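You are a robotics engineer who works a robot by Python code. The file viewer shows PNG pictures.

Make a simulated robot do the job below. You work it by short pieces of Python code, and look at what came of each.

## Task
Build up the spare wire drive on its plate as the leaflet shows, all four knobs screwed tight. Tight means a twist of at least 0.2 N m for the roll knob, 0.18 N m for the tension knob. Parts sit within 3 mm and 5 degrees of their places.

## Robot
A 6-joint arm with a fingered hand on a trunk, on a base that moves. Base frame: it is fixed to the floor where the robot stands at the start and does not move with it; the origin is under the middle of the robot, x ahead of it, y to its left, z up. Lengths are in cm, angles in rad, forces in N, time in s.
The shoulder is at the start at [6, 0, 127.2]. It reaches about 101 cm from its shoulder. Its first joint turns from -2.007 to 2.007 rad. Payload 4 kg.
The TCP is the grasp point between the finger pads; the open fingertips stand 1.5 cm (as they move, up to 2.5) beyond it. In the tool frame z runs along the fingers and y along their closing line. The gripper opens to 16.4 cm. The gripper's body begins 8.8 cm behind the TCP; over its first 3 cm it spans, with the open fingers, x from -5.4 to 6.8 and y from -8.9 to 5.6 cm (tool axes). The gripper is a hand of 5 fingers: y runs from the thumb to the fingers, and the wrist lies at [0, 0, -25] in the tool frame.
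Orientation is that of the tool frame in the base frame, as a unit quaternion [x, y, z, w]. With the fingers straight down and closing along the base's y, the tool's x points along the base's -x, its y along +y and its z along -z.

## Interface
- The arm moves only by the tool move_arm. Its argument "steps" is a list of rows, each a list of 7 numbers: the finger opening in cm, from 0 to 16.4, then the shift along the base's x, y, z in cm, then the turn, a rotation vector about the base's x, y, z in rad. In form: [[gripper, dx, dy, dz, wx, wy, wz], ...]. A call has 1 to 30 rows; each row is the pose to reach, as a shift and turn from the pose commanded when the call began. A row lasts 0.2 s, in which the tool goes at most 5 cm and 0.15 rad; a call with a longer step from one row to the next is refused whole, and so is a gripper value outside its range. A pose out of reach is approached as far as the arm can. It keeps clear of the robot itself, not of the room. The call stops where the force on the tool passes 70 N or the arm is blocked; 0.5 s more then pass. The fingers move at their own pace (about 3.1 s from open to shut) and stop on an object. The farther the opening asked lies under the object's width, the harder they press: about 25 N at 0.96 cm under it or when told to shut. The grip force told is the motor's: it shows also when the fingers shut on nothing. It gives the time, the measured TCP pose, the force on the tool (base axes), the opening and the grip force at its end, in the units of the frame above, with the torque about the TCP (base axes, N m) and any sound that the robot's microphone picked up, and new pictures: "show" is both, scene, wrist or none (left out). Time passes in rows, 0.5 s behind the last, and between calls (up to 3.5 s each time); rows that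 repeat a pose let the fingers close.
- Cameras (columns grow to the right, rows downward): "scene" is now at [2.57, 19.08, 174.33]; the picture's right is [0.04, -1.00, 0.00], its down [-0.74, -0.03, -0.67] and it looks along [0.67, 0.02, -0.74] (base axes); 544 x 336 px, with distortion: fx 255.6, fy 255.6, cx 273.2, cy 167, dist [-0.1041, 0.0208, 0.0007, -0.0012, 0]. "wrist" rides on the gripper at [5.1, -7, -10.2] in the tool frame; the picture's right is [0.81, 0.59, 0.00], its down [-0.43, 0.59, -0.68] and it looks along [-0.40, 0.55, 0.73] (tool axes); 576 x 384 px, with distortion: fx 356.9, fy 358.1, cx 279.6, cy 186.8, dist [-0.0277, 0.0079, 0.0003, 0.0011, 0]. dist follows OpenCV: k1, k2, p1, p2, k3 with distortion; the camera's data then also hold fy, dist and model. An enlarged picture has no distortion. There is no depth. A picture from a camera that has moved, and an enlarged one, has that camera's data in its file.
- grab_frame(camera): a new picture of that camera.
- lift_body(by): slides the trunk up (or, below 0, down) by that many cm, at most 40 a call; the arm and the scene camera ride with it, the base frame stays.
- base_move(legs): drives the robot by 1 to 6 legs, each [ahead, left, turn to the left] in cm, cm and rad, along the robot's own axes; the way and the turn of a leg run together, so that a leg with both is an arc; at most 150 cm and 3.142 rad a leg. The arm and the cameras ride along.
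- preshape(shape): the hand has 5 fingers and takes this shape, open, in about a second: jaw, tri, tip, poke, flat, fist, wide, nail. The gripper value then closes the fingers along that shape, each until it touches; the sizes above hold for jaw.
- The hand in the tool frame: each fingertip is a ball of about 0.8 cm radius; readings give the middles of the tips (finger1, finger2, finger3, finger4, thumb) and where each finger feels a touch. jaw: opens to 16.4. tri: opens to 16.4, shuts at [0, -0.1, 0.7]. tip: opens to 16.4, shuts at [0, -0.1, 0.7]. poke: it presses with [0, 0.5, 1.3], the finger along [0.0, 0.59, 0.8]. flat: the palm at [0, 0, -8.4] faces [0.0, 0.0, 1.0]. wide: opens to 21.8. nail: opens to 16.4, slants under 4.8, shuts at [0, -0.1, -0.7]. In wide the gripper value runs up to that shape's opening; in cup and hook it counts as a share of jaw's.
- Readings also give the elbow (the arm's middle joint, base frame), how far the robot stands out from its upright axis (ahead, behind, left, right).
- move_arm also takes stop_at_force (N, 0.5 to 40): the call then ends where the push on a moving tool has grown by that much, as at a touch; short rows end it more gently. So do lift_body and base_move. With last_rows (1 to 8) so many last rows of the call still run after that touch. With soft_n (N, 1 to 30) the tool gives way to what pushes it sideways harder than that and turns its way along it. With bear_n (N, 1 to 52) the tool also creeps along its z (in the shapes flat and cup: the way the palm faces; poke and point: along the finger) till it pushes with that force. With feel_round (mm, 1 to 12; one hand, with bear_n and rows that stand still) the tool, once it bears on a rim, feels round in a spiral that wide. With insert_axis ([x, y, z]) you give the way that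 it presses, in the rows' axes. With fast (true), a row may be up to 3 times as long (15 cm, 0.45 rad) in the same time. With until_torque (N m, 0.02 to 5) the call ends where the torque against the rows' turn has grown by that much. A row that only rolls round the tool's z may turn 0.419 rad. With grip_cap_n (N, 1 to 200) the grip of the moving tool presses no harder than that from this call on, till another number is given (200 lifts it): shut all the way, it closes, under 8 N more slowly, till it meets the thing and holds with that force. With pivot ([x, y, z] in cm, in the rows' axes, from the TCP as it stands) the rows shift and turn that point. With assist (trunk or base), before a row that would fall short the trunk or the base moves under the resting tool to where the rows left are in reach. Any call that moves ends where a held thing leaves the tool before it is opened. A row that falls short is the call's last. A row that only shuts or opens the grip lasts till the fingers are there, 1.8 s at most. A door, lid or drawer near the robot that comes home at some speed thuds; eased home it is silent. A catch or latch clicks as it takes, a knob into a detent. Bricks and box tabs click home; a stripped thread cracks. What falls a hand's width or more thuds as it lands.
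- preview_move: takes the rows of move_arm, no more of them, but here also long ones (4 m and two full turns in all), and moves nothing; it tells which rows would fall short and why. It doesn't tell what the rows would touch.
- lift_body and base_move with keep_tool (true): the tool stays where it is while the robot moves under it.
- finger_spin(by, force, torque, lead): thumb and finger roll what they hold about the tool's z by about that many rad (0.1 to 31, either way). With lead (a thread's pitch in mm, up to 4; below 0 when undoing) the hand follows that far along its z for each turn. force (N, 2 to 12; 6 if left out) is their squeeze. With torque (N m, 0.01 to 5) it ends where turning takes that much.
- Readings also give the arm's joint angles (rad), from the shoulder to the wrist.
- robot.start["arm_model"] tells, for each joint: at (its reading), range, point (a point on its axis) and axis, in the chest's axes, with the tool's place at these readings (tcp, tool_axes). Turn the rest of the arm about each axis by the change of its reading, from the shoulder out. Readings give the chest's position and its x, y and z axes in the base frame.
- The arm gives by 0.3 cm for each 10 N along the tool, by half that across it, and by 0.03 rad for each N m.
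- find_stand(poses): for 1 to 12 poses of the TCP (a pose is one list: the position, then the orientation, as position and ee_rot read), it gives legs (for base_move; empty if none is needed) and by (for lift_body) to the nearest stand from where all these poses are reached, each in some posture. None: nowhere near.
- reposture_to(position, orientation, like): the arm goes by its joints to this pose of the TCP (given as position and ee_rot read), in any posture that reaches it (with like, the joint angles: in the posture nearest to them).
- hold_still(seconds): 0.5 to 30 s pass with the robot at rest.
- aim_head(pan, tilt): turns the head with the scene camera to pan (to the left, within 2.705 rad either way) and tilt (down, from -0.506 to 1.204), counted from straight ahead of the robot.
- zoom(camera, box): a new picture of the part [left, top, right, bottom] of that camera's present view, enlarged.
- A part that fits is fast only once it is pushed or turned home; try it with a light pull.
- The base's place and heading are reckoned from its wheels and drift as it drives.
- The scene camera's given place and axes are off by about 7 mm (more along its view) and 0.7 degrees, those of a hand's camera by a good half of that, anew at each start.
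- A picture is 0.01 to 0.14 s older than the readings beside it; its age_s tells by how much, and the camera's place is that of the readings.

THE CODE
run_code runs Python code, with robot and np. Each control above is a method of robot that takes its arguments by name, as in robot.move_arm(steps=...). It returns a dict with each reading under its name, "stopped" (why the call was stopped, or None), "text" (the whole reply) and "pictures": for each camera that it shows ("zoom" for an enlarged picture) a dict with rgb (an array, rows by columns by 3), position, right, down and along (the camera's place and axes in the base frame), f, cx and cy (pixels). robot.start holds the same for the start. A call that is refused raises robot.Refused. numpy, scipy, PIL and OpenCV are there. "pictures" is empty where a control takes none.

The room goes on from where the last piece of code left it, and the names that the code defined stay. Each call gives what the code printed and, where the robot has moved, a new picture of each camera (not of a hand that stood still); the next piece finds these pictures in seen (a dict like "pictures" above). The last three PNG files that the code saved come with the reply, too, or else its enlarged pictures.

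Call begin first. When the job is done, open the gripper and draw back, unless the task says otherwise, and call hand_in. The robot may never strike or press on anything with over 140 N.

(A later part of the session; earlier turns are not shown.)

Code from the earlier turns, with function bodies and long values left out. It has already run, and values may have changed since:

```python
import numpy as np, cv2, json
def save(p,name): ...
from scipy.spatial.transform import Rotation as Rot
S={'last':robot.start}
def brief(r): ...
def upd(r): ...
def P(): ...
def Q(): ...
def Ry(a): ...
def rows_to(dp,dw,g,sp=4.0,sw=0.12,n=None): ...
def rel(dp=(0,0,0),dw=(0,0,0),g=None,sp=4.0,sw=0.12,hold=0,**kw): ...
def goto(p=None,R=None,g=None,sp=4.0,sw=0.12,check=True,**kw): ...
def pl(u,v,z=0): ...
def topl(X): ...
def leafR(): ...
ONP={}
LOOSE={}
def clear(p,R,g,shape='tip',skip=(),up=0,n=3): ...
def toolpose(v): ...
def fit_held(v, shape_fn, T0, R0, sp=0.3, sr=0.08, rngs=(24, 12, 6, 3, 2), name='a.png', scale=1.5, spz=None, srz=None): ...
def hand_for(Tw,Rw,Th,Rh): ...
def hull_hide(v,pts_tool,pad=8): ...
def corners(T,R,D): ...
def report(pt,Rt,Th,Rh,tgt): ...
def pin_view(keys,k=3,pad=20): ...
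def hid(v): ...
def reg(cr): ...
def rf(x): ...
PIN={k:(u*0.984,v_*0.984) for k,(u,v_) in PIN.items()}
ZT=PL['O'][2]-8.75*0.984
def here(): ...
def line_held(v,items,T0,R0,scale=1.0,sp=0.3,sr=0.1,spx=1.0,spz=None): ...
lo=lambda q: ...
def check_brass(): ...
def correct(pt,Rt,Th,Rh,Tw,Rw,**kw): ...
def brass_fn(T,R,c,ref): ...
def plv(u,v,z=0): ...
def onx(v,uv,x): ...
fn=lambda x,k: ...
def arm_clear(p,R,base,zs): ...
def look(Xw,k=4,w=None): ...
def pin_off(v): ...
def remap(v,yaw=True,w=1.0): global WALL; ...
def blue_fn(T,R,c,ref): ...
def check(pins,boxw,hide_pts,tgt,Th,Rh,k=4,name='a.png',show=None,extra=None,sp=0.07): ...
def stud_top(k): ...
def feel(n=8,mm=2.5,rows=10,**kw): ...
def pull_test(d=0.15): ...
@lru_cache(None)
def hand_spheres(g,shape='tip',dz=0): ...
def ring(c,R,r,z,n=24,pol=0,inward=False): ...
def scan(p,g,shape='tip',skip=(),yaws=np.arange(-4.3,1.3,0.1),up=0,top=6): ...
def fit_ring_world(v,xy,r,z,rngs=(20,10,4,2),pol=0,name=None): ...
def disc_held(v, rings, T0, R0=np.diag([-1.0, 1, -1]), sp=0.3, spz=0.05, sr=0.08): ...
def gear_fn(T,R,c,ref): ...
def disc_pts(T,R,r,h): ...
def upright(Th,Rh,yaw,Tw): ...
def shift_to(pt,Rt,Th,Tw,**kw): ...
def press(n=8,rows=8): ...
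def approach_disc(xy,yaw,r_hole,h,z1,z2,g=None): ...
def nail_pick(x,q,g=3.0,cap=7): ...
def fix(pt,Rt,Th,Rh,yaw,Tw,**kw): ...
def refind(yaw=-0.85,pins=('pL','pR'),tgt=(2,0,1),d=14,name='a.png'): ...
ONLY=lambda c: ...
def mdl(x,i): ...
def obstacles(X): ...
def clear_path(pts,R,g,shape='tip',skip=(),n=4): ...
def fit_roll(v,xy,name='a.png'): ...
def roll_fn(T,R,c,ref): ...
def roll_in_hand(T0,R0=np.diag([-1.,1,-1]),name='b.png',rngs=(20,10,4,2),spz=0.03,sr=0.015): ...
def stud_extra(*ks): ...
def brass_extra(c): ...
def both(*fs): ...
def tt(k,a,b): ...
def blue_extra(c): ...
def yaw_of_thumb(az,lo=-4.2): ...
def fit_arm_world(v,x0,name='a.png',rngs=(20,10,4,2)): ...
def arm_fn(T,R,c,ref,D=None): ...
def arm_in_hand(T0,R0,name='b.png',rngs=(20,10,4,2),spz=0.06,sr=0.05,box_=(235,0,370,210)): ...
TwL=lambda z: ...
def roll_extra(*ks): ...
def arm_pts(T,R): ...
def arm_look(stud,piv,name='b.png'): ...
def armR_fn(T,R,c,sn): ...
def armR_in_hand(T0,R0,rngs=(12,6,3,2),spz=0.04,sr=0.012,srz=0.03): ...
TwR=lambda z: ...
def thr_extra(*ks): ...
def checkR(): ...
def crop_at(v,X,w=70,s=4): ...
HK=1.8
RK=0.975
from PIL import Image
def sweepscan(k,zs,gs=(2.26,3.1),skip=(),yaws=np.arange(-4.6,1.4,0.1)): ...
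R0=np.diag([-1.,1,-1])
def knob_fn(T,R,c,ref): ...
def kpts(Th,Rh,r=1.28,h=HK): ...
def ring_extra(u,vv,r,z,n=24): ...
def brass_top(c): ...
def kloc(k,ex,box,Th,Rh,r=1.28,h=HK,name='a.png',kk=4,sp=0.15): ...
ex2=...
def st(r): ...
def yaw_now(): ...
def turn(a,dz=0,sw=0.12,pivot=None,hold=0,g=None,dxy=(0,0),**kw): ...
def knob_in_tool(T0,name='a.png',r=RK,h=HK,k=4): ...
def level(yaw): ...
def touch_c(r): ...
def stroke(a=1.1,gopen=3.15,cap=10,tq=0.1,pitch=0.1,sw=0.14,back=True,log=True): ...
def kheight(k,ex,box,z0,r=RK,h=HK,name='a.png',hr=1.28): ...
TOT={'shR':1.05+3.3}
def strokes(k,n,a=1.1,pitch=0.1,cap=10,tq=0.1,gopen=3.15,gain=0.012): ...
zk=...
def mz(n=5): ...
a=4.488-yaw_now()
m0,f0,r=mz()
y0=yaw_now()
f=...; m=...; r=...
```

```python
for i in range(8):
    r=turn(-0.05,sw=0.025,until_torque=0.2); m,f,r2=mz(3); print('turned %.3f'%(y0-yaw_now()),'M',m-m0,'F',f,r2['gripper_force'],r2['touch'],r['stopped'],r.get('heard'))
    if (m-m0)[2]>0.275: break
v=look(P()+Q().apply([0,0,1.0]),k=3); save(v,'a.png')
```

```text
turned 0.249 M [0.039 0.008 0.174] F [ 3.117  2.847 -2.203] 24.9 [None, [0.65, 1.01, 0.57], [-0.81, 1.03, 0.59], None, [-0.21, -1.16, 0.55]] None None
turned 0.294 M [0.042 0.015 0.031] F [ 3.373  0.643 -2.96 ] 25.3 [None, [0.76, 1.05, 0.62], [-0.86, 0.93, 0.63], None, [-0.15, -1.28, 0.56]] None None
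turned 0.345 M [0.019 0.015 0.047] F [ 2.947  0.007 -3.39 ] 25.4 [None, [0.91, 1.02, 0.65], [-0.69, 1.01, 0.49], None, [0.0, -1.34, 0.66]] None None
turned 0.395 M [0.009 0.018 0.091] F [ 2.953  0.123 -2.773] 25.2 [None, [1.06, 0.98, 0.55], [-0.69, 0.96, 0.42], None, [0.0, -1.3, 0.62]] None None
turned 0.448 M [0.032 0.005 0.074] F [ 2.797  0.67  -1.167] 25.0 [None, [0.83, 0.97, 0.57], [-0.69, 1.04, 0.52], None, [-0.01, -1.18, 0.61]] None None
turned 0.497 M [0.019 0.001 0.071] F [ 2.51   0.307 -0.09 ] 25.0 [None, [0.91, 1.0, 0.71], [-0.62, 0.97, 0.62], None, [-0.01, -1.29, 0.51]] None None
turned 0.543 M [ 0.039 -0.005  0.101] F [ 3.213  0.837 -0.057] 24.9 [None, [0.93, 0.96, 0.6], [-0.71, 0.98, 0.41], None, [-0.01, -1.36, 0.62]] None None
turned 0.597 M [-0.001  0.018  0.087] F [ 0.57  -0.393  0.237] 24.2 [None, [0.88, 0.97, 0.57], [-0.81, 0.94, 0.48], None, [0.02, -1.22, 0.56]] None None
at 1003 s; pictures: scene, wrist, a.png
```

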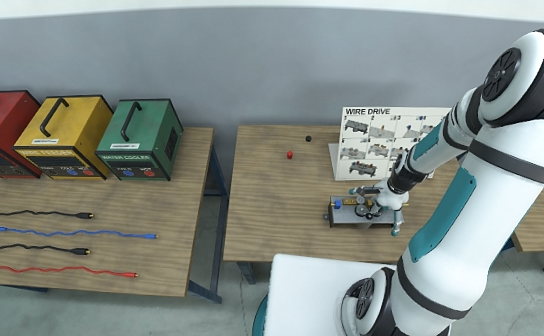

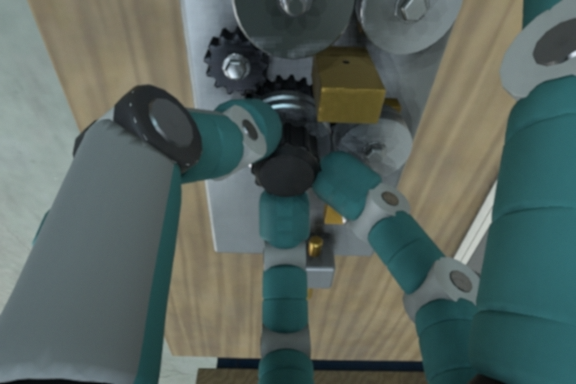

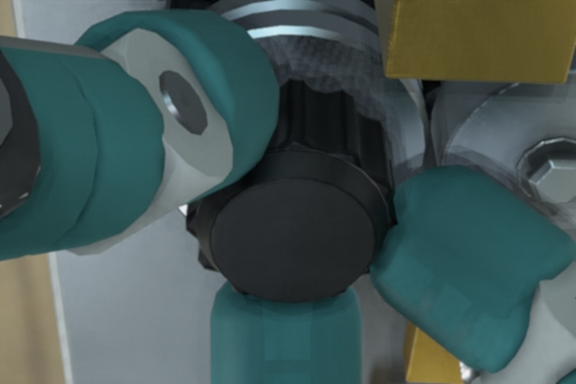

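```python
def open_back(y,g=3.15,dz=0):
    S['g']=g; upd(robot.move_arm(steps=[[g,0,0,0,0,0,0]]*2)); a=(y-yaw_now()+np.pi)%(2*np.pi)-np.pi
    return turn(a,dz=dz,sw=0.14,hold=1)
r=open_back(4.486); st(r); print(yaw_now())
Tk=knob_in_tool([0.1,-0.04,1.7])
v=look(P()+Q().apply([0,0,1.0]),k=4); save(v,'b.png')
```

```text
{'force': [0.2, 0.6, 0.2], 'wrist_torque': [0.02, -0.01, 0.04], 'width': 3.14, 'gripper_force': 0.0} tcp [-0.115 -2.72   3.914] t 1007.4
4.4885860047984805
edges used [30] of [48] rms 0.42100844064580256 knob in tool [0.14  0.021 1.673] plate [-0.05  -2.604  2.24 ]
at 1007 s; pictures: scene, wrist, a.png, b.png
```

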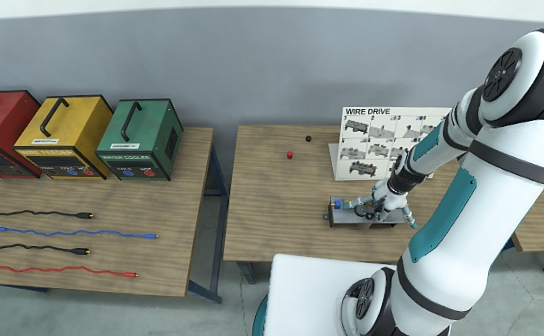

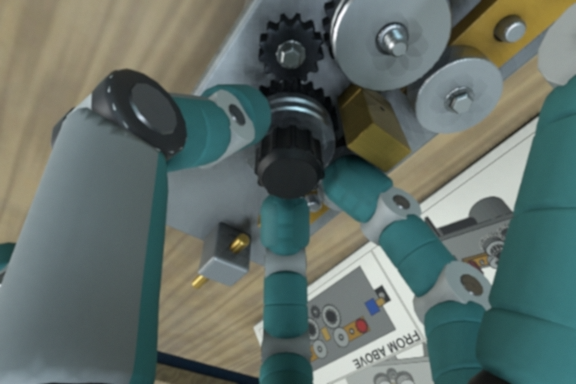

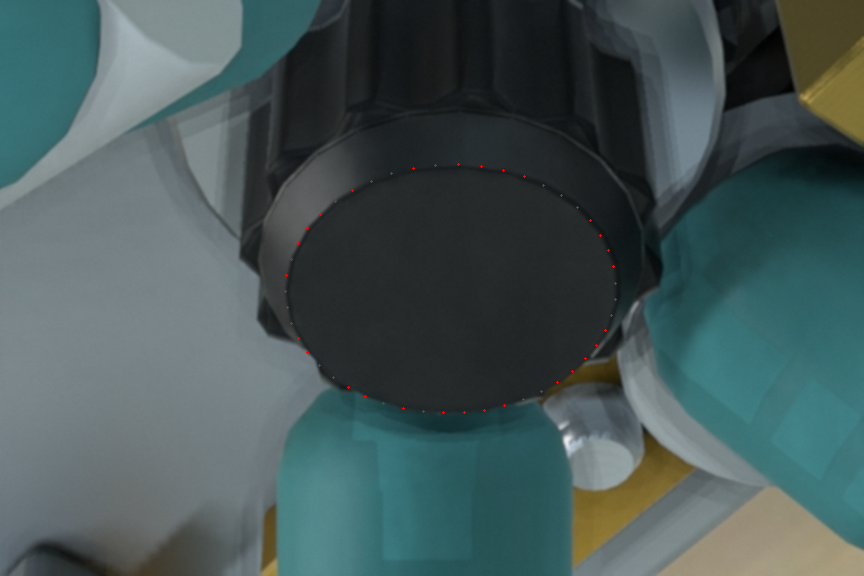

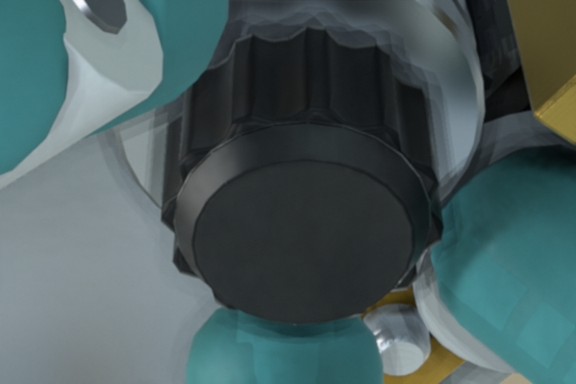

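```python
zk,tc=kheight('shR',ex2,[240,0,480,205],2.0,name='b.png')
print(robot.start.keys())
```

```text
edges used [34] of [101] rms 0.6346185251556758 | edges used [23] of [48] rms 0.5527465599770184 | knob bottom z 2.014 [0.018 0.022] tcp [-0.128 -2.694  3.83 ]
dict_keys(['stopped', 'text', 'time_s', 'position', 'ee_rot', 'force', 'wrist_torque', 'width', 'gripper_force', 'shape', 'fingertips', 'joint angles', 'elbow', 'trunk travel left (down, up)', 'robot x, y, heading', 'stands out', 'chest position', 'chest axes', 'head pan, tilt', 'pictures', 'arm_model'])
at 1007 s; pictures: b.png
```

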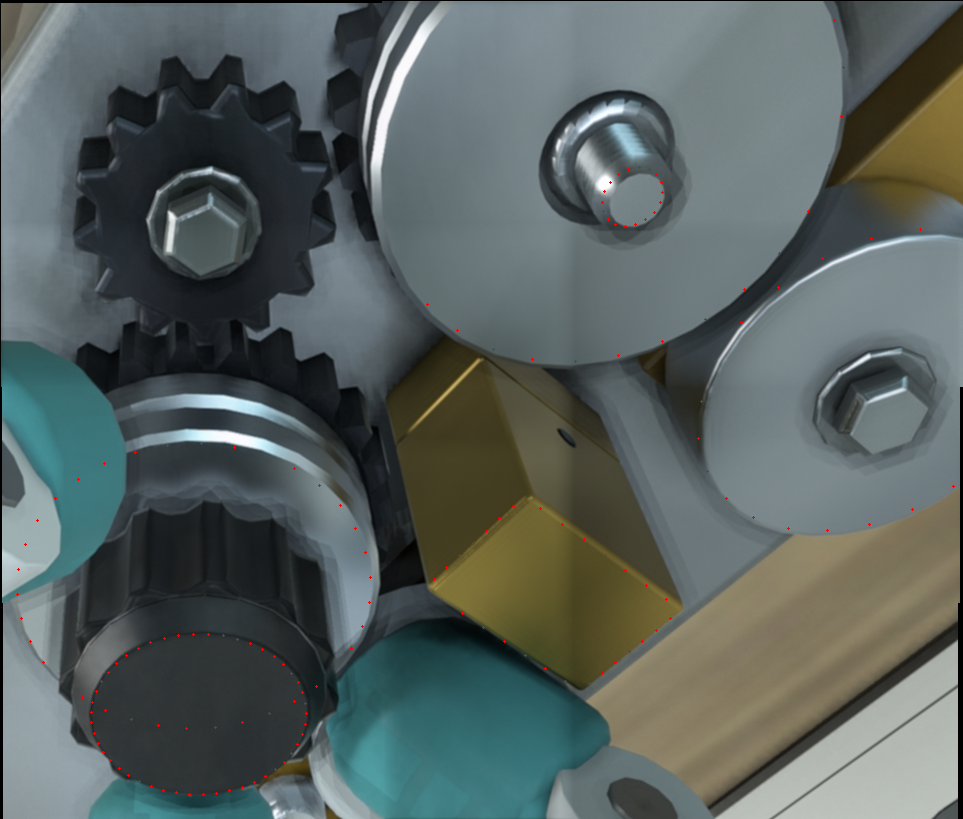

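```python
rel(plv(0.09,0,0.15),hold=1)
zk,tc=kheight('shR',ex2,[240,0,480,205],2.0,name='b.png')
r=upd(robot.move_arm(steps=[[0,0,0,0,0,0,0]]*6,grip_cap_n=200)); S['g']=0; st(r); print(r['touch'],r['fingertips'])
m,f,r=mz(3); print('gripped',m-m0,f,r['gripper_force'])
y0=yaw_now()
r=turn(-0.9,sw=0.04,until_torque=0.2); st(r); print('turned %.3f'%(y0-yaw_now()),r['touch'],r['fingertips'])
for i in range(4):
    r=upd(robot.hold_still(seconds=0.5)); print(r['wrist_torque'],r['mean force'],r.get('heard'))
v=look(P()+Q().apply([0,0,1.0]),k=4); save(v,'a.png')
```

```text
edges used [37] of [101] rms 0.5994253744032723 | edges used [22] of [48] rms 0.5728184062966664 | knob bottom z 2.024 [0.004 0.014] tcp [-0.034 -2.705  4.063]
{'mean force': [-0.33, 0.69, 0.37], 'force': [-0.1, 2.1, -0.3], 'wrist_torque': [0.03, 0.02, -0.02], 'width': 2.24, 'gripper_force': 25.0} tcp [-0.053 -2.705  3.994] t 1010.2
[None, [0.85, 1.07, 0.6], [-0.84, 1.16, 0.49], None, [-0.18, -1.21, 0.53]] [[9.54, -3.07, 0.33], [1.04, 1.46, 0.6], [-1.09, 1.51, 0.47], [-9.93, -3.21, 0.08], [0.01, -1.7, 0.66]]
gripped [ 0.012  0.021 -0.043] [-1.227  1.51  -0.083] 25.4
{'stopped': 'stopped in row 13: the torque grew by the amount asked; the commanded pose is now the measured one', 'force': [1.5, 0.2, 0.2], 'wrist_torque': [0.03, 0.03, 0.22], 'width': 2.16, 'gripper_force': 25.1} tcp [-0.047 -2.746  4.004] t 1015.5
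turned 0.428 [None, [0.94, 1.01, 0.58], [-0.64, 1.11, 0.42], None, [0.07, -1.13, 0.6]] [[9.54, -3.07, 0.33], [1.14, 1.43, 0.61], [-0.84, 1.47, 0.52], [-8.92, -2.91, 0.51], [0.01, -1.7, 0.66]]
[0.01, 0.0, 0.18] [0.43, -0.1, -0.27] None
[0.02, 0.0, 0.25] [1.42, 0.03, 0.26] None
[0.01, 0.04, 0.26] [1.18, -0.12, -0.15] None
[-0.01, -0.01, 0.25] [1.33, 0.12, 0.18] None
at 1018 s; pictures: scene, wrist, b.png, a.png
```

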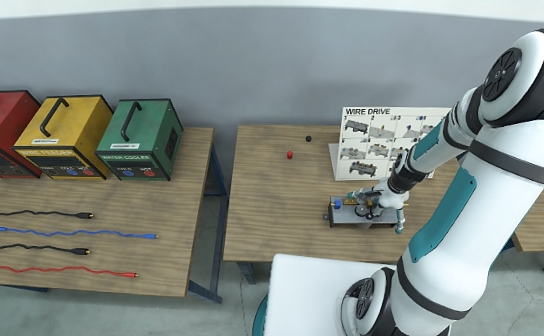

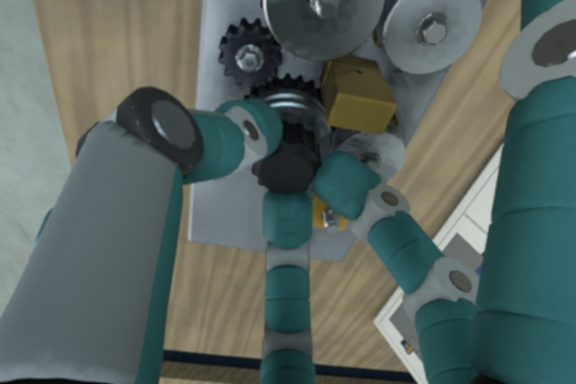

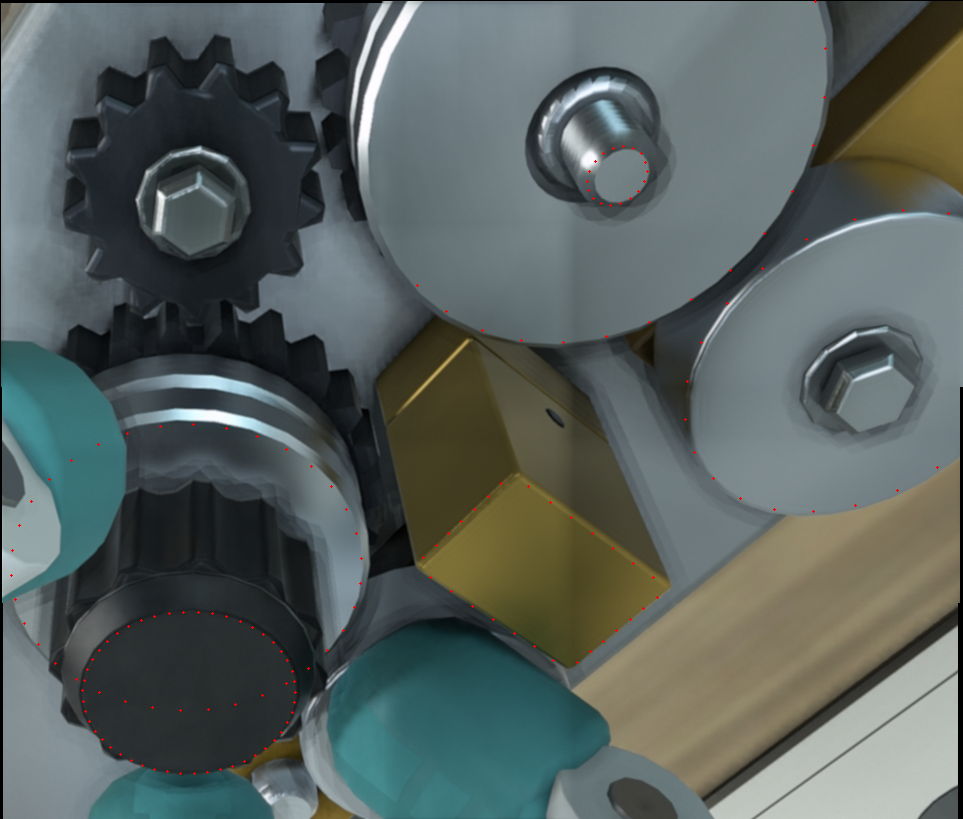

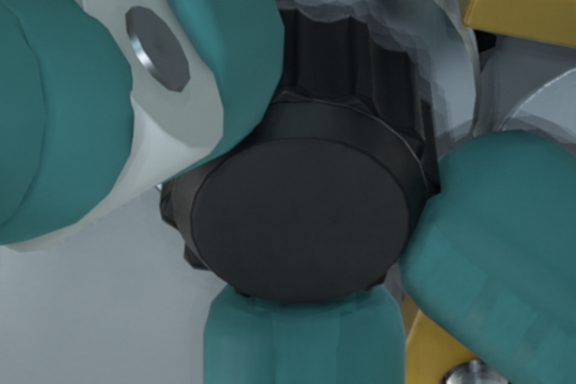

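```python
for i in range(4):
    r=turn(-0.05,sw=0.025,until_torque=0.15); m,f,r2=mz(4); print('turned %.3f'%(y0-yaw_now()),r['wrist_torque'],'M',m-m0,'F',f,r2['gripper_force'],r2['fingertips'][1:3],r['stopped'],r.get('heard'))
    if (m-m0)[2]>0.29: break
v=look(P()+Q().apply([0,0,1.0]),k=4); save(v,'a.png')
```

```text
turned 0.467 [0.02, 0.06, 0.42] M [0.029 0.066 0.359] F [-0.235  2.417  0.118] 24.9 [[1.14, 1.43, 0.61], [-1.01, 1.45, 0.45]] None None
at 1020 s; pictures: scene, wrist, a.png
```

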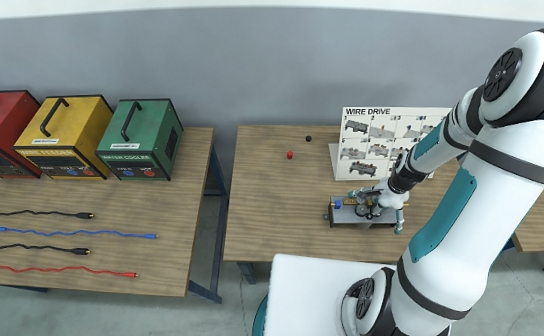

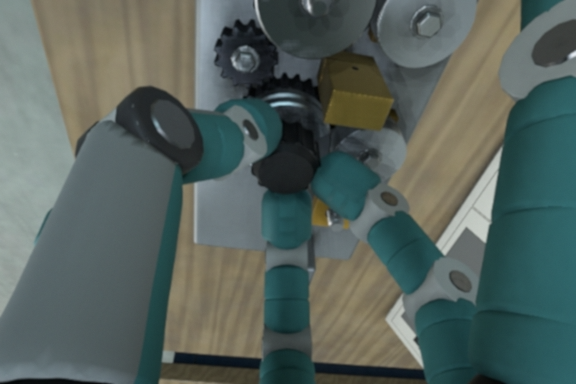

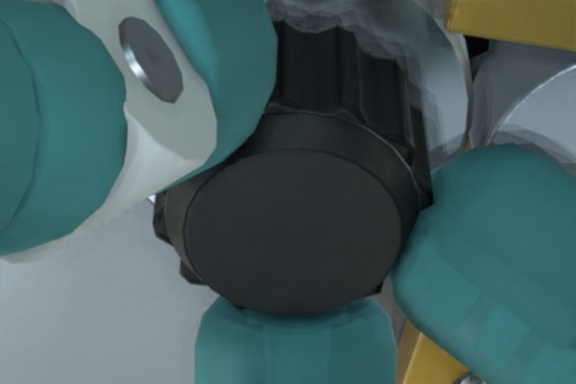

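```python
m,f,r=mz(6); print(m-m0,f,r['touch'],r['fingertips'],yaw_now()-2*np.pi)
for t in r['fingertips']: print(topl(P()+Q().apply(t)))
print(clear(P(),Q(),2.2,'tip',('shR',),n=6))
a=robot.zoom(camera='scene',box=[335,180,425,240]); Image.fromarray(a['pictures']['zoom']['rgb']).resize((1088,int(1088*a['pictures']['zoom']['rgb'].shape[0]/a['pictures']['zoom']['rgb'].shape[1]))).save('b.png')
```

```text
[0.052 0.05  0.399] [-0.298  2.425 -0.005] [None, [0.69, 0.93, 0.53], [-0.78, 0.98, 0.55], None, [0.06, -1.24, 0.67]] [[9.54, -3.07, 0.33], [0.99, 1.42, 0.56], [-1.08, 1.33, 0.49], [-8.92, -2.91, 0.51], [0.0, -1.77, 0.61]] -2.267988087362472
[4.664 6.25  3.705]
[ 1.82  -2.98   3.522]
[ 0.298 -4.385  3.607]
[-8.236 -6.957  3.658]
[-1.141 -1.434  3.49 ]
[(0.58, 'rollerR', 'f2'), (0.6, 'rollR', 'f2'), (0.65, 'boltR', 'f2'), (1.41, 'rollerL', 'f1'), (1.46, 'brass', 'th'), (1.56, 'pL', 'f1')]
at 1024 s; pictures: scene, wrist, b.png
```

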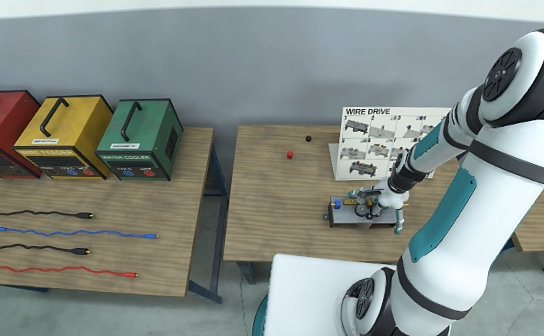

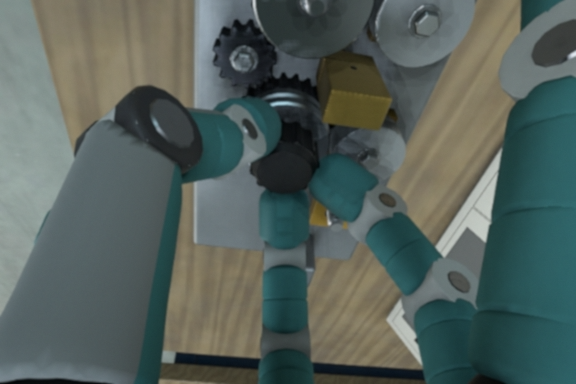

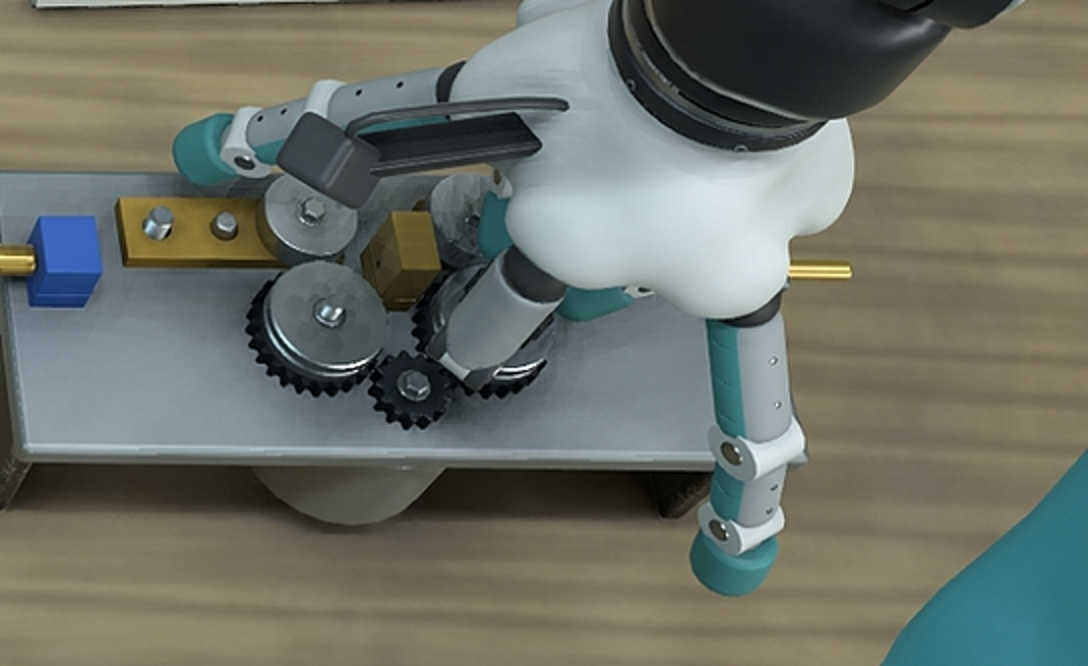

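```python
S['g']=3.3; r=upd(robot.move_arm(steps=[[3.3,0,0,0,0,0,0]]*2)); st(r)
r=rel([0,0,6],sp=1.0); st(r)
ONP['knobR']=('cyl',0,-2.706,2.0,1.28,1.45); ONP['knobRtop']=('cyl',0,-2.706,3.45,1.08,0.35)
sweepscan('shL',[3.98],skip=('rollL','gearL','shL'))
print(LOOSE)
```

```text
{'mean force': [-0.31, 0.52, -0.01], 'force': [-0.2, -0.2, -0.1], 'wrist_torque': [0.02, 0.01, 0.01], 'width': 3.32, 'gripper_force': 0.1} tcp [-0.044 -2.827  3.884] t 1025.2
{'force': [-0.3, -0.1, -0.2], 'wrist_torque': [-0.02, 0.0, 0.03], 'width': 3.32, 'gripper_force': 0.1} tcp [-0.062 -2.695  9.964] t 1026.9
-4.6 (-0.17, 'blue', 'f4') | -4.5 (-0.14, 'blue', 'f4') | -4.4 (-0.09, 'blue', 'f4') | -4.3 (0.45, 'blue', 'f4') | -4.2 (0.49, 'rollerL', 'th') | -4.1 (0.53, 'rollerL', 'th') | -4.0 (0.49, 'knobRtop', 'f2') | -3.9 (0.29, 'knobRtop', 'f2') | -3.8 (0.17, 'knobRtop', 'f2') | -3.7 (0.11, 'knobRtop', 'f2') | -3.6 (-0.13, 'brass', 'f2') | -3.5 (-0.38, 'brass', 'f2') | -3.4 (-0.59, 'brass', 'f2') | -3.3 (-0.79, 'brass', 'f2') | -3.2 (-0.77, 'brass', 'f2') | -3.1 (-0.65, 'brass', 'f2') | -3.0 (-0.64, 'brass', 'f2') | -2.9 (-0.54, 'brass', 'f2') | -2.8 (-0.37, 'brass', 'f2') | -2.7 (-0.18, 'brass', 'f2') | -2.6 (0.02, 'brass', 'f2') | -2.5 (0.13, 'knobRtop', 'f3') | -2.4 (0.02, 'brass', 'f3') | -2.3 (-0.24, 'brass', 'f3') | -2.2 (-0.48, 'brass', 'f3') | -2.1 (-0.66, 'brass', 'f3') | -2.0 (-0.83, 'brass', 'f3') | -1.9 (-0.72, 'brass', 'f3') | -1.8 (-0.64, 'brass', 'f3') | -1.7 (-0.61, 'brass', 'f3') | -1.6 (-0.47, 'brass', 'f3') | -1.5 (-0.28, 'brass', 'f3') | -1.4 (-0.1, 'brass', 'f3') | -1.3 (0.12, 'brass', 'f3') | -1.2 (0.36, 'brass', 'f3') | -1.1 (0.44, 'boltL', 'f3') | -1.0 (0.36, 'boltL', 'f3') | -0.9 (0.31, 'boltL', 'f3') | -0.8 (0.32, 'boltL', 'f3') | -0.7 (0.37, 'boltL', 'f3') | -0.6 (0.46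, 'boltL', 'f3') | -0.5 (0.48, 'rollerL', 'f3') | -0.4 (0.5, 'rollerL', 'f3') | -0.3 (0.55, 'rollerL', 'f3') | -0.2 (0.42, 'knobRtop', 'th') | -0.1 (0.25, 'knobRtop', 'th') | -0.0 (0.14, 'knobRtop', 'th') | 0.1 (0.05, 'brass', 'th') | 0.2 (-0.21, 'brass', 'th') | 0.3 (-0.45, 'brass', 'th') | 0.4 (-0.63, 'brass', 'th') | 0.5 (-0.84, 'brass', 'th') | 0.6 (-0.74, 'brass', 'th') | 0.7 (-0.64, 'brass', 'th') | 0.8 (-0.62, 'brass', 'th') | 0.9 (-0.49, 'brass', 'th') | 1.0 (-0.31, 'brass', 'th') | 1.1 (-0.13, 'brass', 'th') | 1.2 (0.08, 'brass', 'th') | 1.3 (0.33, 'brass', 'th') | 
{'redL': (np.float64(95.96339160494857), np.float64(48.94868999209848), 1.15, 3.5), 'blkL': (np.float64(106.39703845884867), np.float64(41.233315739252504), 1.2, 1.8), 'redR': (np.float64(108.16666199047619), np.float64(-20.249257981756312), 1.1, 3.4)}
at 1027 s; pictures: scene, wrist
```

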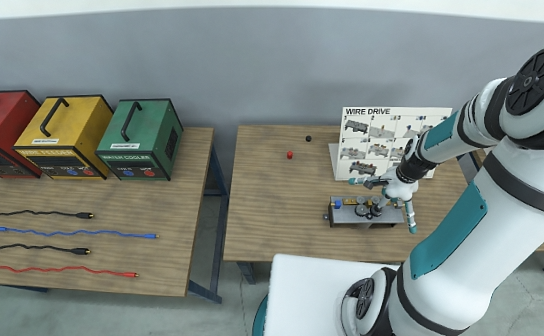

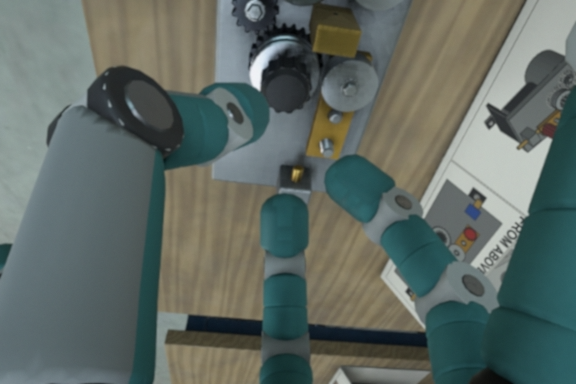

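```python
xb=np.array(LOOSE['blkL'][:2]); pg=np.array([*xb,ZT+2.0])
scan(pg,3.8,skip=('blkL','table'),up=6,top=12)
for y in(-0.5,-1.0,-1.6):
    print(y,clear(pg,Ry(y),3.8,skip=('blkL','table'),up=6))
t=robot.preview_move(steps=rows_to(pg-P(),(Ry(-1.0)*Q().inv()).as_rotvec(),3.8,4,0.12)); print(t['text'])
```

```text
(4.46, -2.4, [(4.46, 'wall', 'f1'), (4.55, 'leafbase', 'f3')])
   (4.03, -2.3, [(4.03, 'leafbase', 'f4'), (5.25, 'wall', 'f2')])
   (3.69, -0.5, [(3.69, 'redL', 'f1'), (3.78, 'leaflet', 'cam')])
   (3.53, -2.5, [(3.53, 'wall', 'f1'), (4.42, 'leafbase', 'f3')])
   (3.17, -2.2, [(3.17, 'leafbase', 'f4'), (5.09, 'leaflet', 'f4')])
   (3.0, -0.4, [(3.0, 'leaflet', 'cam'), (3.01, 'wall', 'f4')])
   (2.68, -2.6, [(2.68, 'wall', 'f1'), (4.36, 'leafbase', 'f3')])
   (2.54, -0.6, [(2.54, 'redL', 'f1'), (4.64, 'leaflet', 'cam')])
   (2.39, -2.1, [(2.39, 'leafbase', 'f4'), (5.13, 'leaflet', 'f4')])
   (2.21, -0.3, [(2.21, 'wall', 'f4'), (2.34, 'leaflet', 'cam')])
   (1.92, -2.7, [(1.92, 'wall', 'f1'), (4.37, 'leafbase', 'f3')])
   (1.69, -2.0, [(1.69, 'leafbase', 'f4'), (5.18, 'wall', 'f2')])
-0.5 [(3.69, 'redL', 'f1'), (3.78, 'leaflet', 'cam'), (3.9, 'wall', 'f4')]
-1.0 [(-0.52, 'redL', 'f1'), (2.76, 'leafbase', 'f4'), (4.6, 'prop', 'f4')]
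-1.6 [(0.25, 'leafbase', 'f4'), (5.58, 'leaflet', 'wristj'), (5.68, 'prop', 'f4')]
every row is in reach
fingertips at the last pose, as now bent (base frame): [[97.2, 48.7, 85.0], [107.3, 43.4, 83.3], [108.9, 41.0, 83.3], [109.4, 29.7, 85.0], [104.4, 39.9, 83.3]]
at 1027 s; pictures: scene, wrist
```

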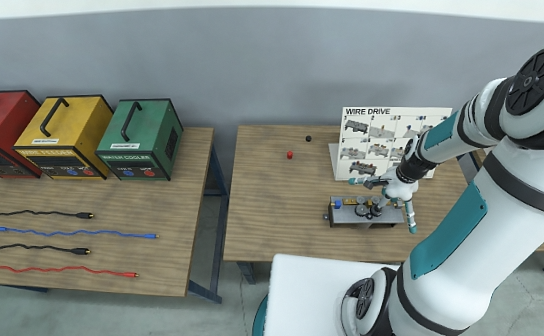

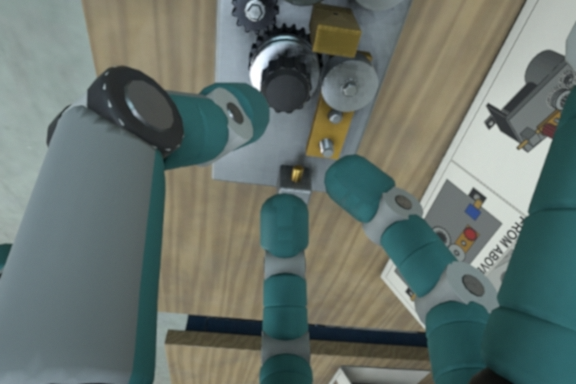

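```python
R=Ry(-2.37); way=[P(),np.array([72,46,P()[2]]),np.array([100,47,ZT+12]),np.array([xb[0]-0.5,xb[1]+1,ZT+8])]
c=clear_path(way,R,3.8,'tip',()); print(c)
b=S['last']['robot x, y, heading']; print(arm_clear(way[2],R,b,127.3),arm_clear(way[3],R,b,127.3),arm_clear(pg,R,b,127.3))
if c[0][0]>3:
    for w in way[1:]: r=goto(w,R,g=3.8,sp=3.5)
    r=rel(hold=1); brief(r)
    v=look([*xb,ZT+1],k=3); x3=fit_ring_world(v,xb,RK,HK+0.1,rngs=(40,20,10,4,2),name='a.png'); print(x3)
```

```text
[(4.66, 'knobRtop', 'f3'), (4.72, 'blkL', 'f3'), (5.01, 'knobR', 'f3'), (5.06, 'brass', 'f2')]
(np.float64(66.7), [(13.2, 'wall'), (14.2, 'leaflet')]) (np.float64(72.0), [(7.7, 'wall'), (8.6, 'leaflet')]) (np.float64(73.6), [(4.6, 'leaflet'), (7.3, 'wall')])
{'stopped': None, 'time_s': 1033.1, 'position': [105.65, 42.25, 89.62], 'ee_rot': [0.926, 0.378, 0.0, 0.001], 'force': [0.3, -0.7, 0.8], 'wrist_torque': [-0.02, 0.0, 0.01], 'width': 3.9, 'gripper_force': 0.1, 'joint angles': [-0.197, 1.271, 0.0, 0.892, 0.0, 0.976, 0.974]}
edges used [20] of [24] rms 0.34569645221997236
[106.437  41.303]
at 1033 s; pictures: scene, wrist, a.png
```

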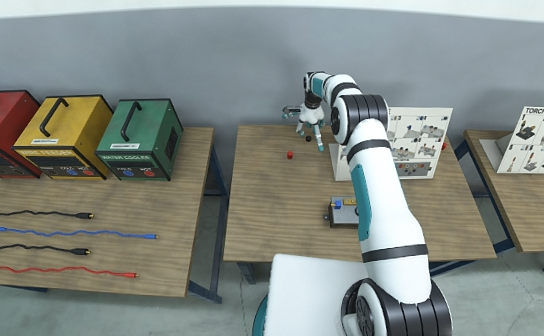

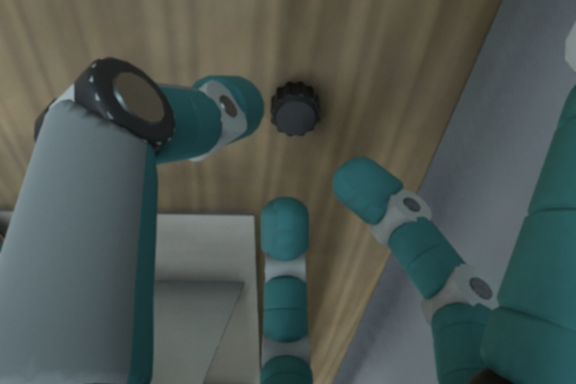

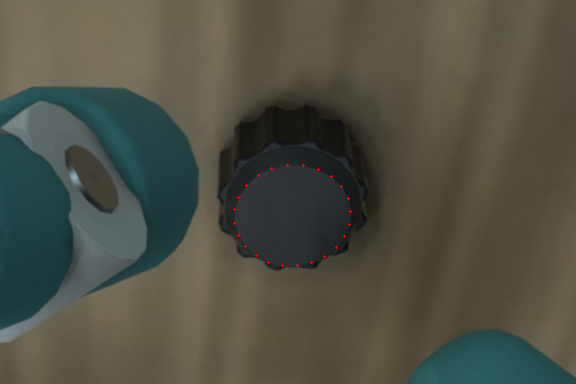

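```python
q,Rt=here(); r=rel(np.array([*x3,ZT+4.2])-q,sp=1.5,hold=1)
v=look([*x3,ZT+1.2],k=3); x3=fit_ring_world(v,x3,RK,HK+0.1,rngs=(24,10,4,2)); pt,Rt=toolpose(v); q,_=here(); print(x3-pt[:2],q[2]-ZT)
r=rel([*(x3-pt[:2]),ZT+2.05-q[2]],sp=0.8,hold=1,stop_at_force=4); brief(r)
Tk=knob_in_tool([0,0,1.9])
```

```text
edges used [10] of [19] rms 0.24284946620470152
[-0.202 -0.188] 4.481574245282886
{'stopped': None, 'time_s': 1036.2, 'position': [106.52, 40.99, 83.93], 'ee_rot': [0.926, 0.378, 0.0, 0.001], 'force': [-0.3, -0.5, 0.1], 'wrist_torque': [0.05, -0.03, 0.01], 'width': 3.9, 'gripper_force': 0.0, 'joint angles': [-0.18, 1.431, 0.0, 0.731, 0.0, 0.976, 0.956]}
edges used [26] of [48] rms 0.49720196383308796 knob in tool [ 0.029 -0.134  1.825] plate [38.021 17.406 -8.391]
at 1036 s; pictures: scene, wrist, a.png
```

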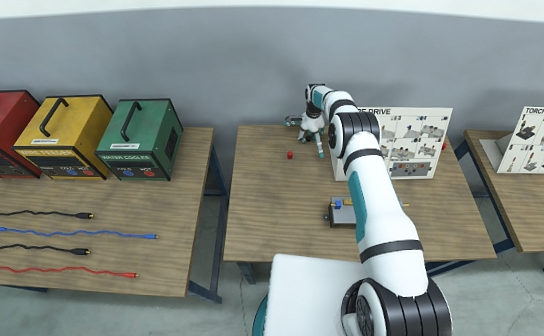

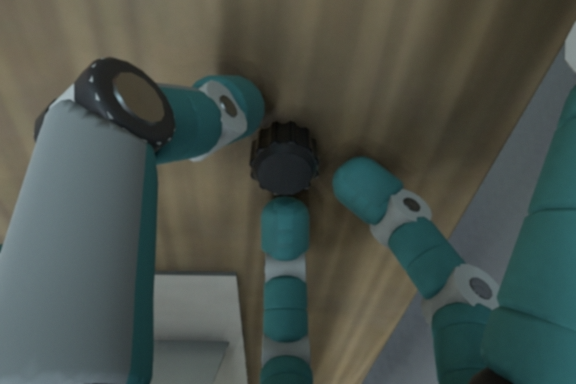

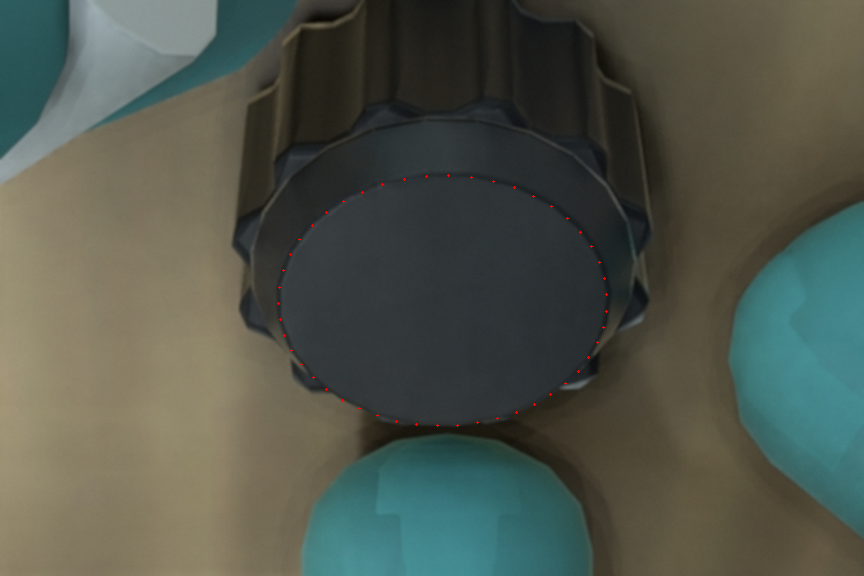

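```python
r=rel(Q().apply([-0.02,-0.09,0]),g=3.1,hold=1)
r=rel(g=0,hold=5,grip_cap_n=12); st(r); print(r['touch'])
r=upd(robot.move_arm(steps=[[0,0,0,0,0,0,0]]*4,bear_n=2.5)); st(r); zg=here()[0][2]-ZT; print(zg)
q,Rt=here(); v=look(q+Rt.apply([0,0,0.6]),k=5)
Tb,Rb=fit_held(v,knob_fn,np.array([0,0,1.8]),R0,sp=0.3,spz=0.1,sr=0.1,srz=0.001,rngs=(14,6,3,2),name='a.png',scale=1.5); print(Tb, Rb[:,2], 'top',Tb+Rb[:,2]*HK)
r=rel([-0.3,0.6,7],sp=1.0,hold=1); st(r); print(r['touch'])
q,Rt=here(); v=look(q+Rt.apply([0,0,0.6]),k=5)
Th,Rh=fit_held(v,knob_fn,Tb,R0,sp=0.3,spz=0.1,sr=0.1,srz=0.001,rngs=(14,6,3,2),name='b.png',scale=1.5); print(Th, Rh[:,2], 'top',Th+Rh[:,2]*HK)
```

```text
{'mean force': [0.08, 0.16, -0.05], 'force': [0.3, 0.2, 0.5], 'wrist_torque': [0.01, -0.01, -0.01], 'width': 2.97, 'gripper_force': 12.1} tcp [38.089 17.478 -6.576] t 1039.0
[None, [0.77, 1.1, 0.44], [-0.71, 1.05, 0.55], None, [0.03, -1.2, 0.45]]
{'mean force': [0.1, 0.24, 2.4], 'force': [-0.4, 1.3, 3.2], 'wrist_torque': [-0.01, -0.03, 0.01], 'width': 2.97, 'gripper_force': 11.8} tcp [38.116 17.556 -6.626] t 1040.2
1.9594175874621271
edges used [33] of [42] rms 0.4031699657197379
held dx [ 0.016 -0.066 -0.064  0.002 -0.002 -0.   ] sd [0.018 0.02  0.022 0.005 0.005 0.001]
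[ 0.016 -0.066  1.736] [ 0.002  0.002 -1.   ] top [ 0.019 -0.062 -0.064]
{'force': [-1.0, 0.4, 0.1], 'wrist_torque': [0.01, -0.03, 0.0], 'width': 2.96, 'gripper_force': 11.9} tcp [37.669 18.206 -0.036] t 1042.3
[None, [0.75, 1.06, 0.54], [-0.75, 1.08, 0.51], None, [0.02, -1.26, 0.35]]
edges used [24] of [41] rms 0.40621609709540846
held dx [-0.009 -0.005  0.044  0.013 -0.021  0.   ] sd [0.026 0.022 0.025 0.006 0.009 0.001]
[ 0.007 -0.071  1.78 ] [ 0.021  0.013 -1.   ] top [ 0.045 -0.048 -0.02 ]
at 1042 s; pictures: scene, wrist, a.png, b.png
```

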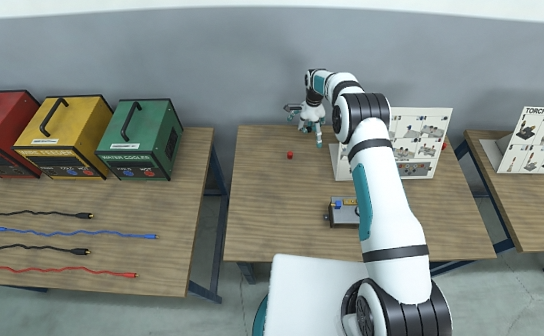

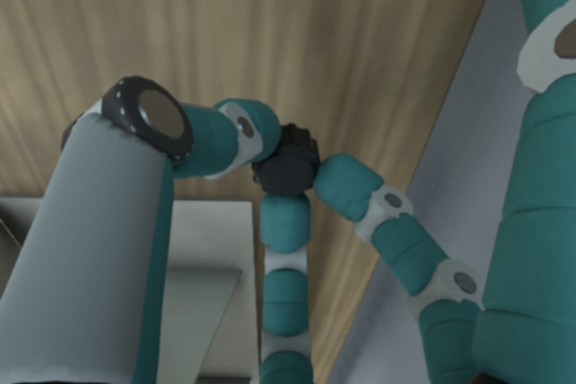

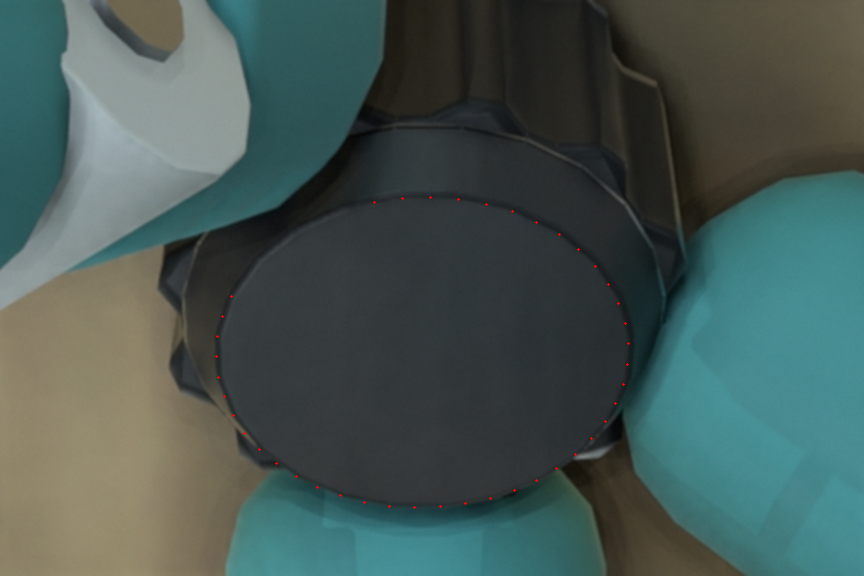

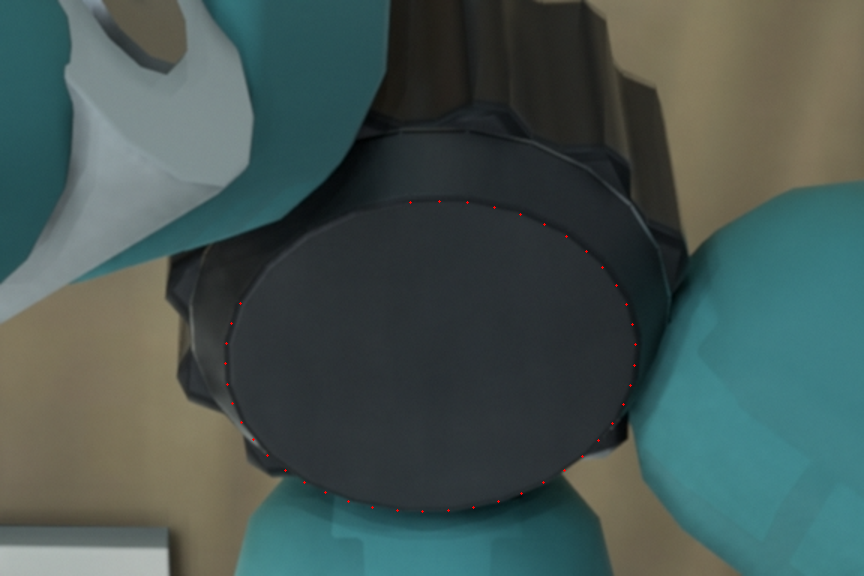

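```python
LOOSE.pop('blkL')
Th=np.array([-0.02,-0.035,1.82]); Rh=Rot.from_rotvec([0.006,-0.01,0]).as_matrix()@R0; print(Rh[:,2])
R=Ry(-2.37)
for w in [np.array([100,47,ZT+12]),np.array([72,44,101.5])]: r=goto(w,R,sp=3.5)
p,Rn=upright(Th,Rh,-0.25,pl(*PIN['shL'],5.3))
print([clear(P()+(p+[0,0,4]-P())*s,Ry(-2.37+2.12*s),2.2,n=1) for s in np.linspace(0,1,7)])
print(clear(p,Rn,2.2,up=4))
r=goto(p+[0,0,4],Rn,sp=3); r=goto(p,Rn,sp=1.5,hold=1); brief(r); print(r['touch'])
v=look(pl(0.5,1.5,3.2),k=2.2); save(v,'a.png')
```

```text
[ 0.01   0.006 -1.   ]
[[(10.8, 'bluetube', 'f3')], [(8.35, 'blue', 'f4')], [(7.36, 'blue', 'f3')], [(6.73, 'blue', 'f3')], [(6.37, 'brass', 'f4')], [(6.98, 'blue', 'f2')], [(6.32, 'knobRtop', 'th')]]
[(2.59, 'brass', 'th'), (2.9, 'knobRtop', 'th'), (3.02, 'knobR', 'th')]
{'stopped': None, 'time_s': 1051.3, 'position': [69.62, 23.4, 97.62], 'ee_rot': [0.122, 0.993, 0.0, -0.007], 'force': [0.3, 0.0, -0.3], 'wrist_torque': [-0.01, -0.01, 0.01], 'width': 2.97, 'gripper_force': 12.0, 'joint angles': [0.168, 0.367, 0.0, 2.405, 0.002, 0.382, -1.517]}
[None, [0.79, 1.06, 0.56], [-0.66, 1.11, 0.52], None, [0.09, -1.19, 0.39]]
at 1051 s; pictures: scene, wrist, a.png
```

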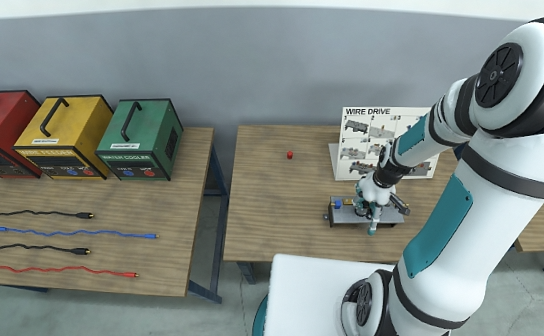

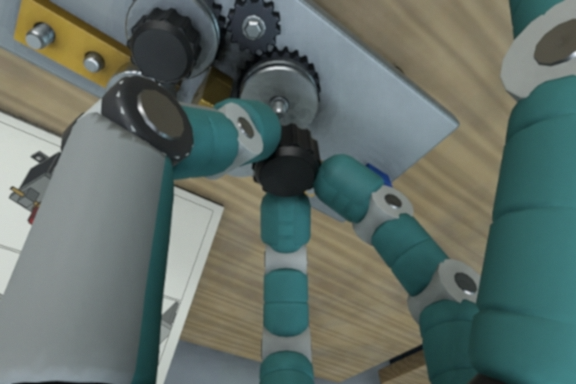

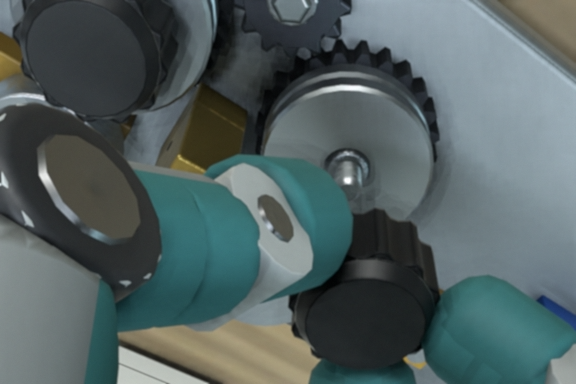

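```python
ex3=both(stud_extra('shL'),ring_extra(0,2.706,1.765,2.0,48),ring_extra(0,-2.706,RK,2.015+HK,36),thr_extra('sR'))
pt,Rt,v,qk=kloc('shL',ex3,[20,0,340,150],Th,Rh)
```

```text
edges used [42] of [85] rms 0.6246293317076081
locate dx [ 0.115  0.137 -0.094  0.003  0.    -0.005] sd [0.006 0.006 0.013 0.001 0.001 0.001]
part at (plate axes) [-0.04   2.842  5.242] off [-0.04   0.136] rot [-0.003  0.004 -0.336]
  readings [-0.167  2.715  5.336] [-0.193  2.869  5.304]
at 1051 s; pictures: a.png
```

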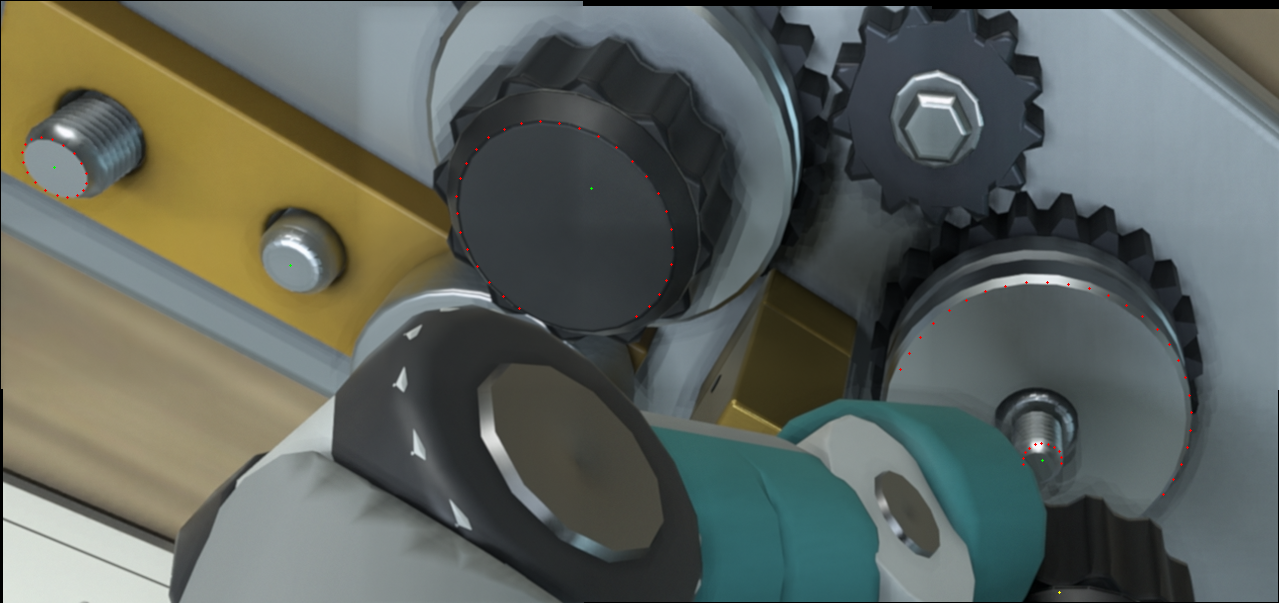

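```python
r=shift_to(pt,Rt,Th,pl(*PIN['shL'],3.25),sp=0.8,hold=2); st(r)
ex3=both(ring_extra(0,2.706,1.765,2.0,48),ring_extra(0,-2.706,RK,2.015+HK,36),thr_extra('sR'))
pt,Rt,v,qk=kloc('shL',ex3,[0,0,345,150],Th,Rh)
```

```text
{'mean force': [-0.04, 0.1, -0.18], 'force': [-0.5, -0.3, -0.6], 'wrist_torque': [0.01, -0.01, 0.01], 'width': 2.88, 'gripper_force': 12.0} tcp [0.188 2.714 5.044] t 1052.4
edges used [34] of [65] rms 0.7227249648752608
locate dx [ 0.022  0.085 -0.113  0.003  0.002 -0.008] sd [0.005 0.003 0.008 0.001 0.001 0.001]
part at (plate axes) [0.218 2.688 3.216] off [ 0.218 -0.018] rot [-0.002  0.007 -0.337]
  readings [0.189 2.605 3.328] [0.168 2.689 3.224]
at 1052 s; pictures: scene, wrist, a.png
```

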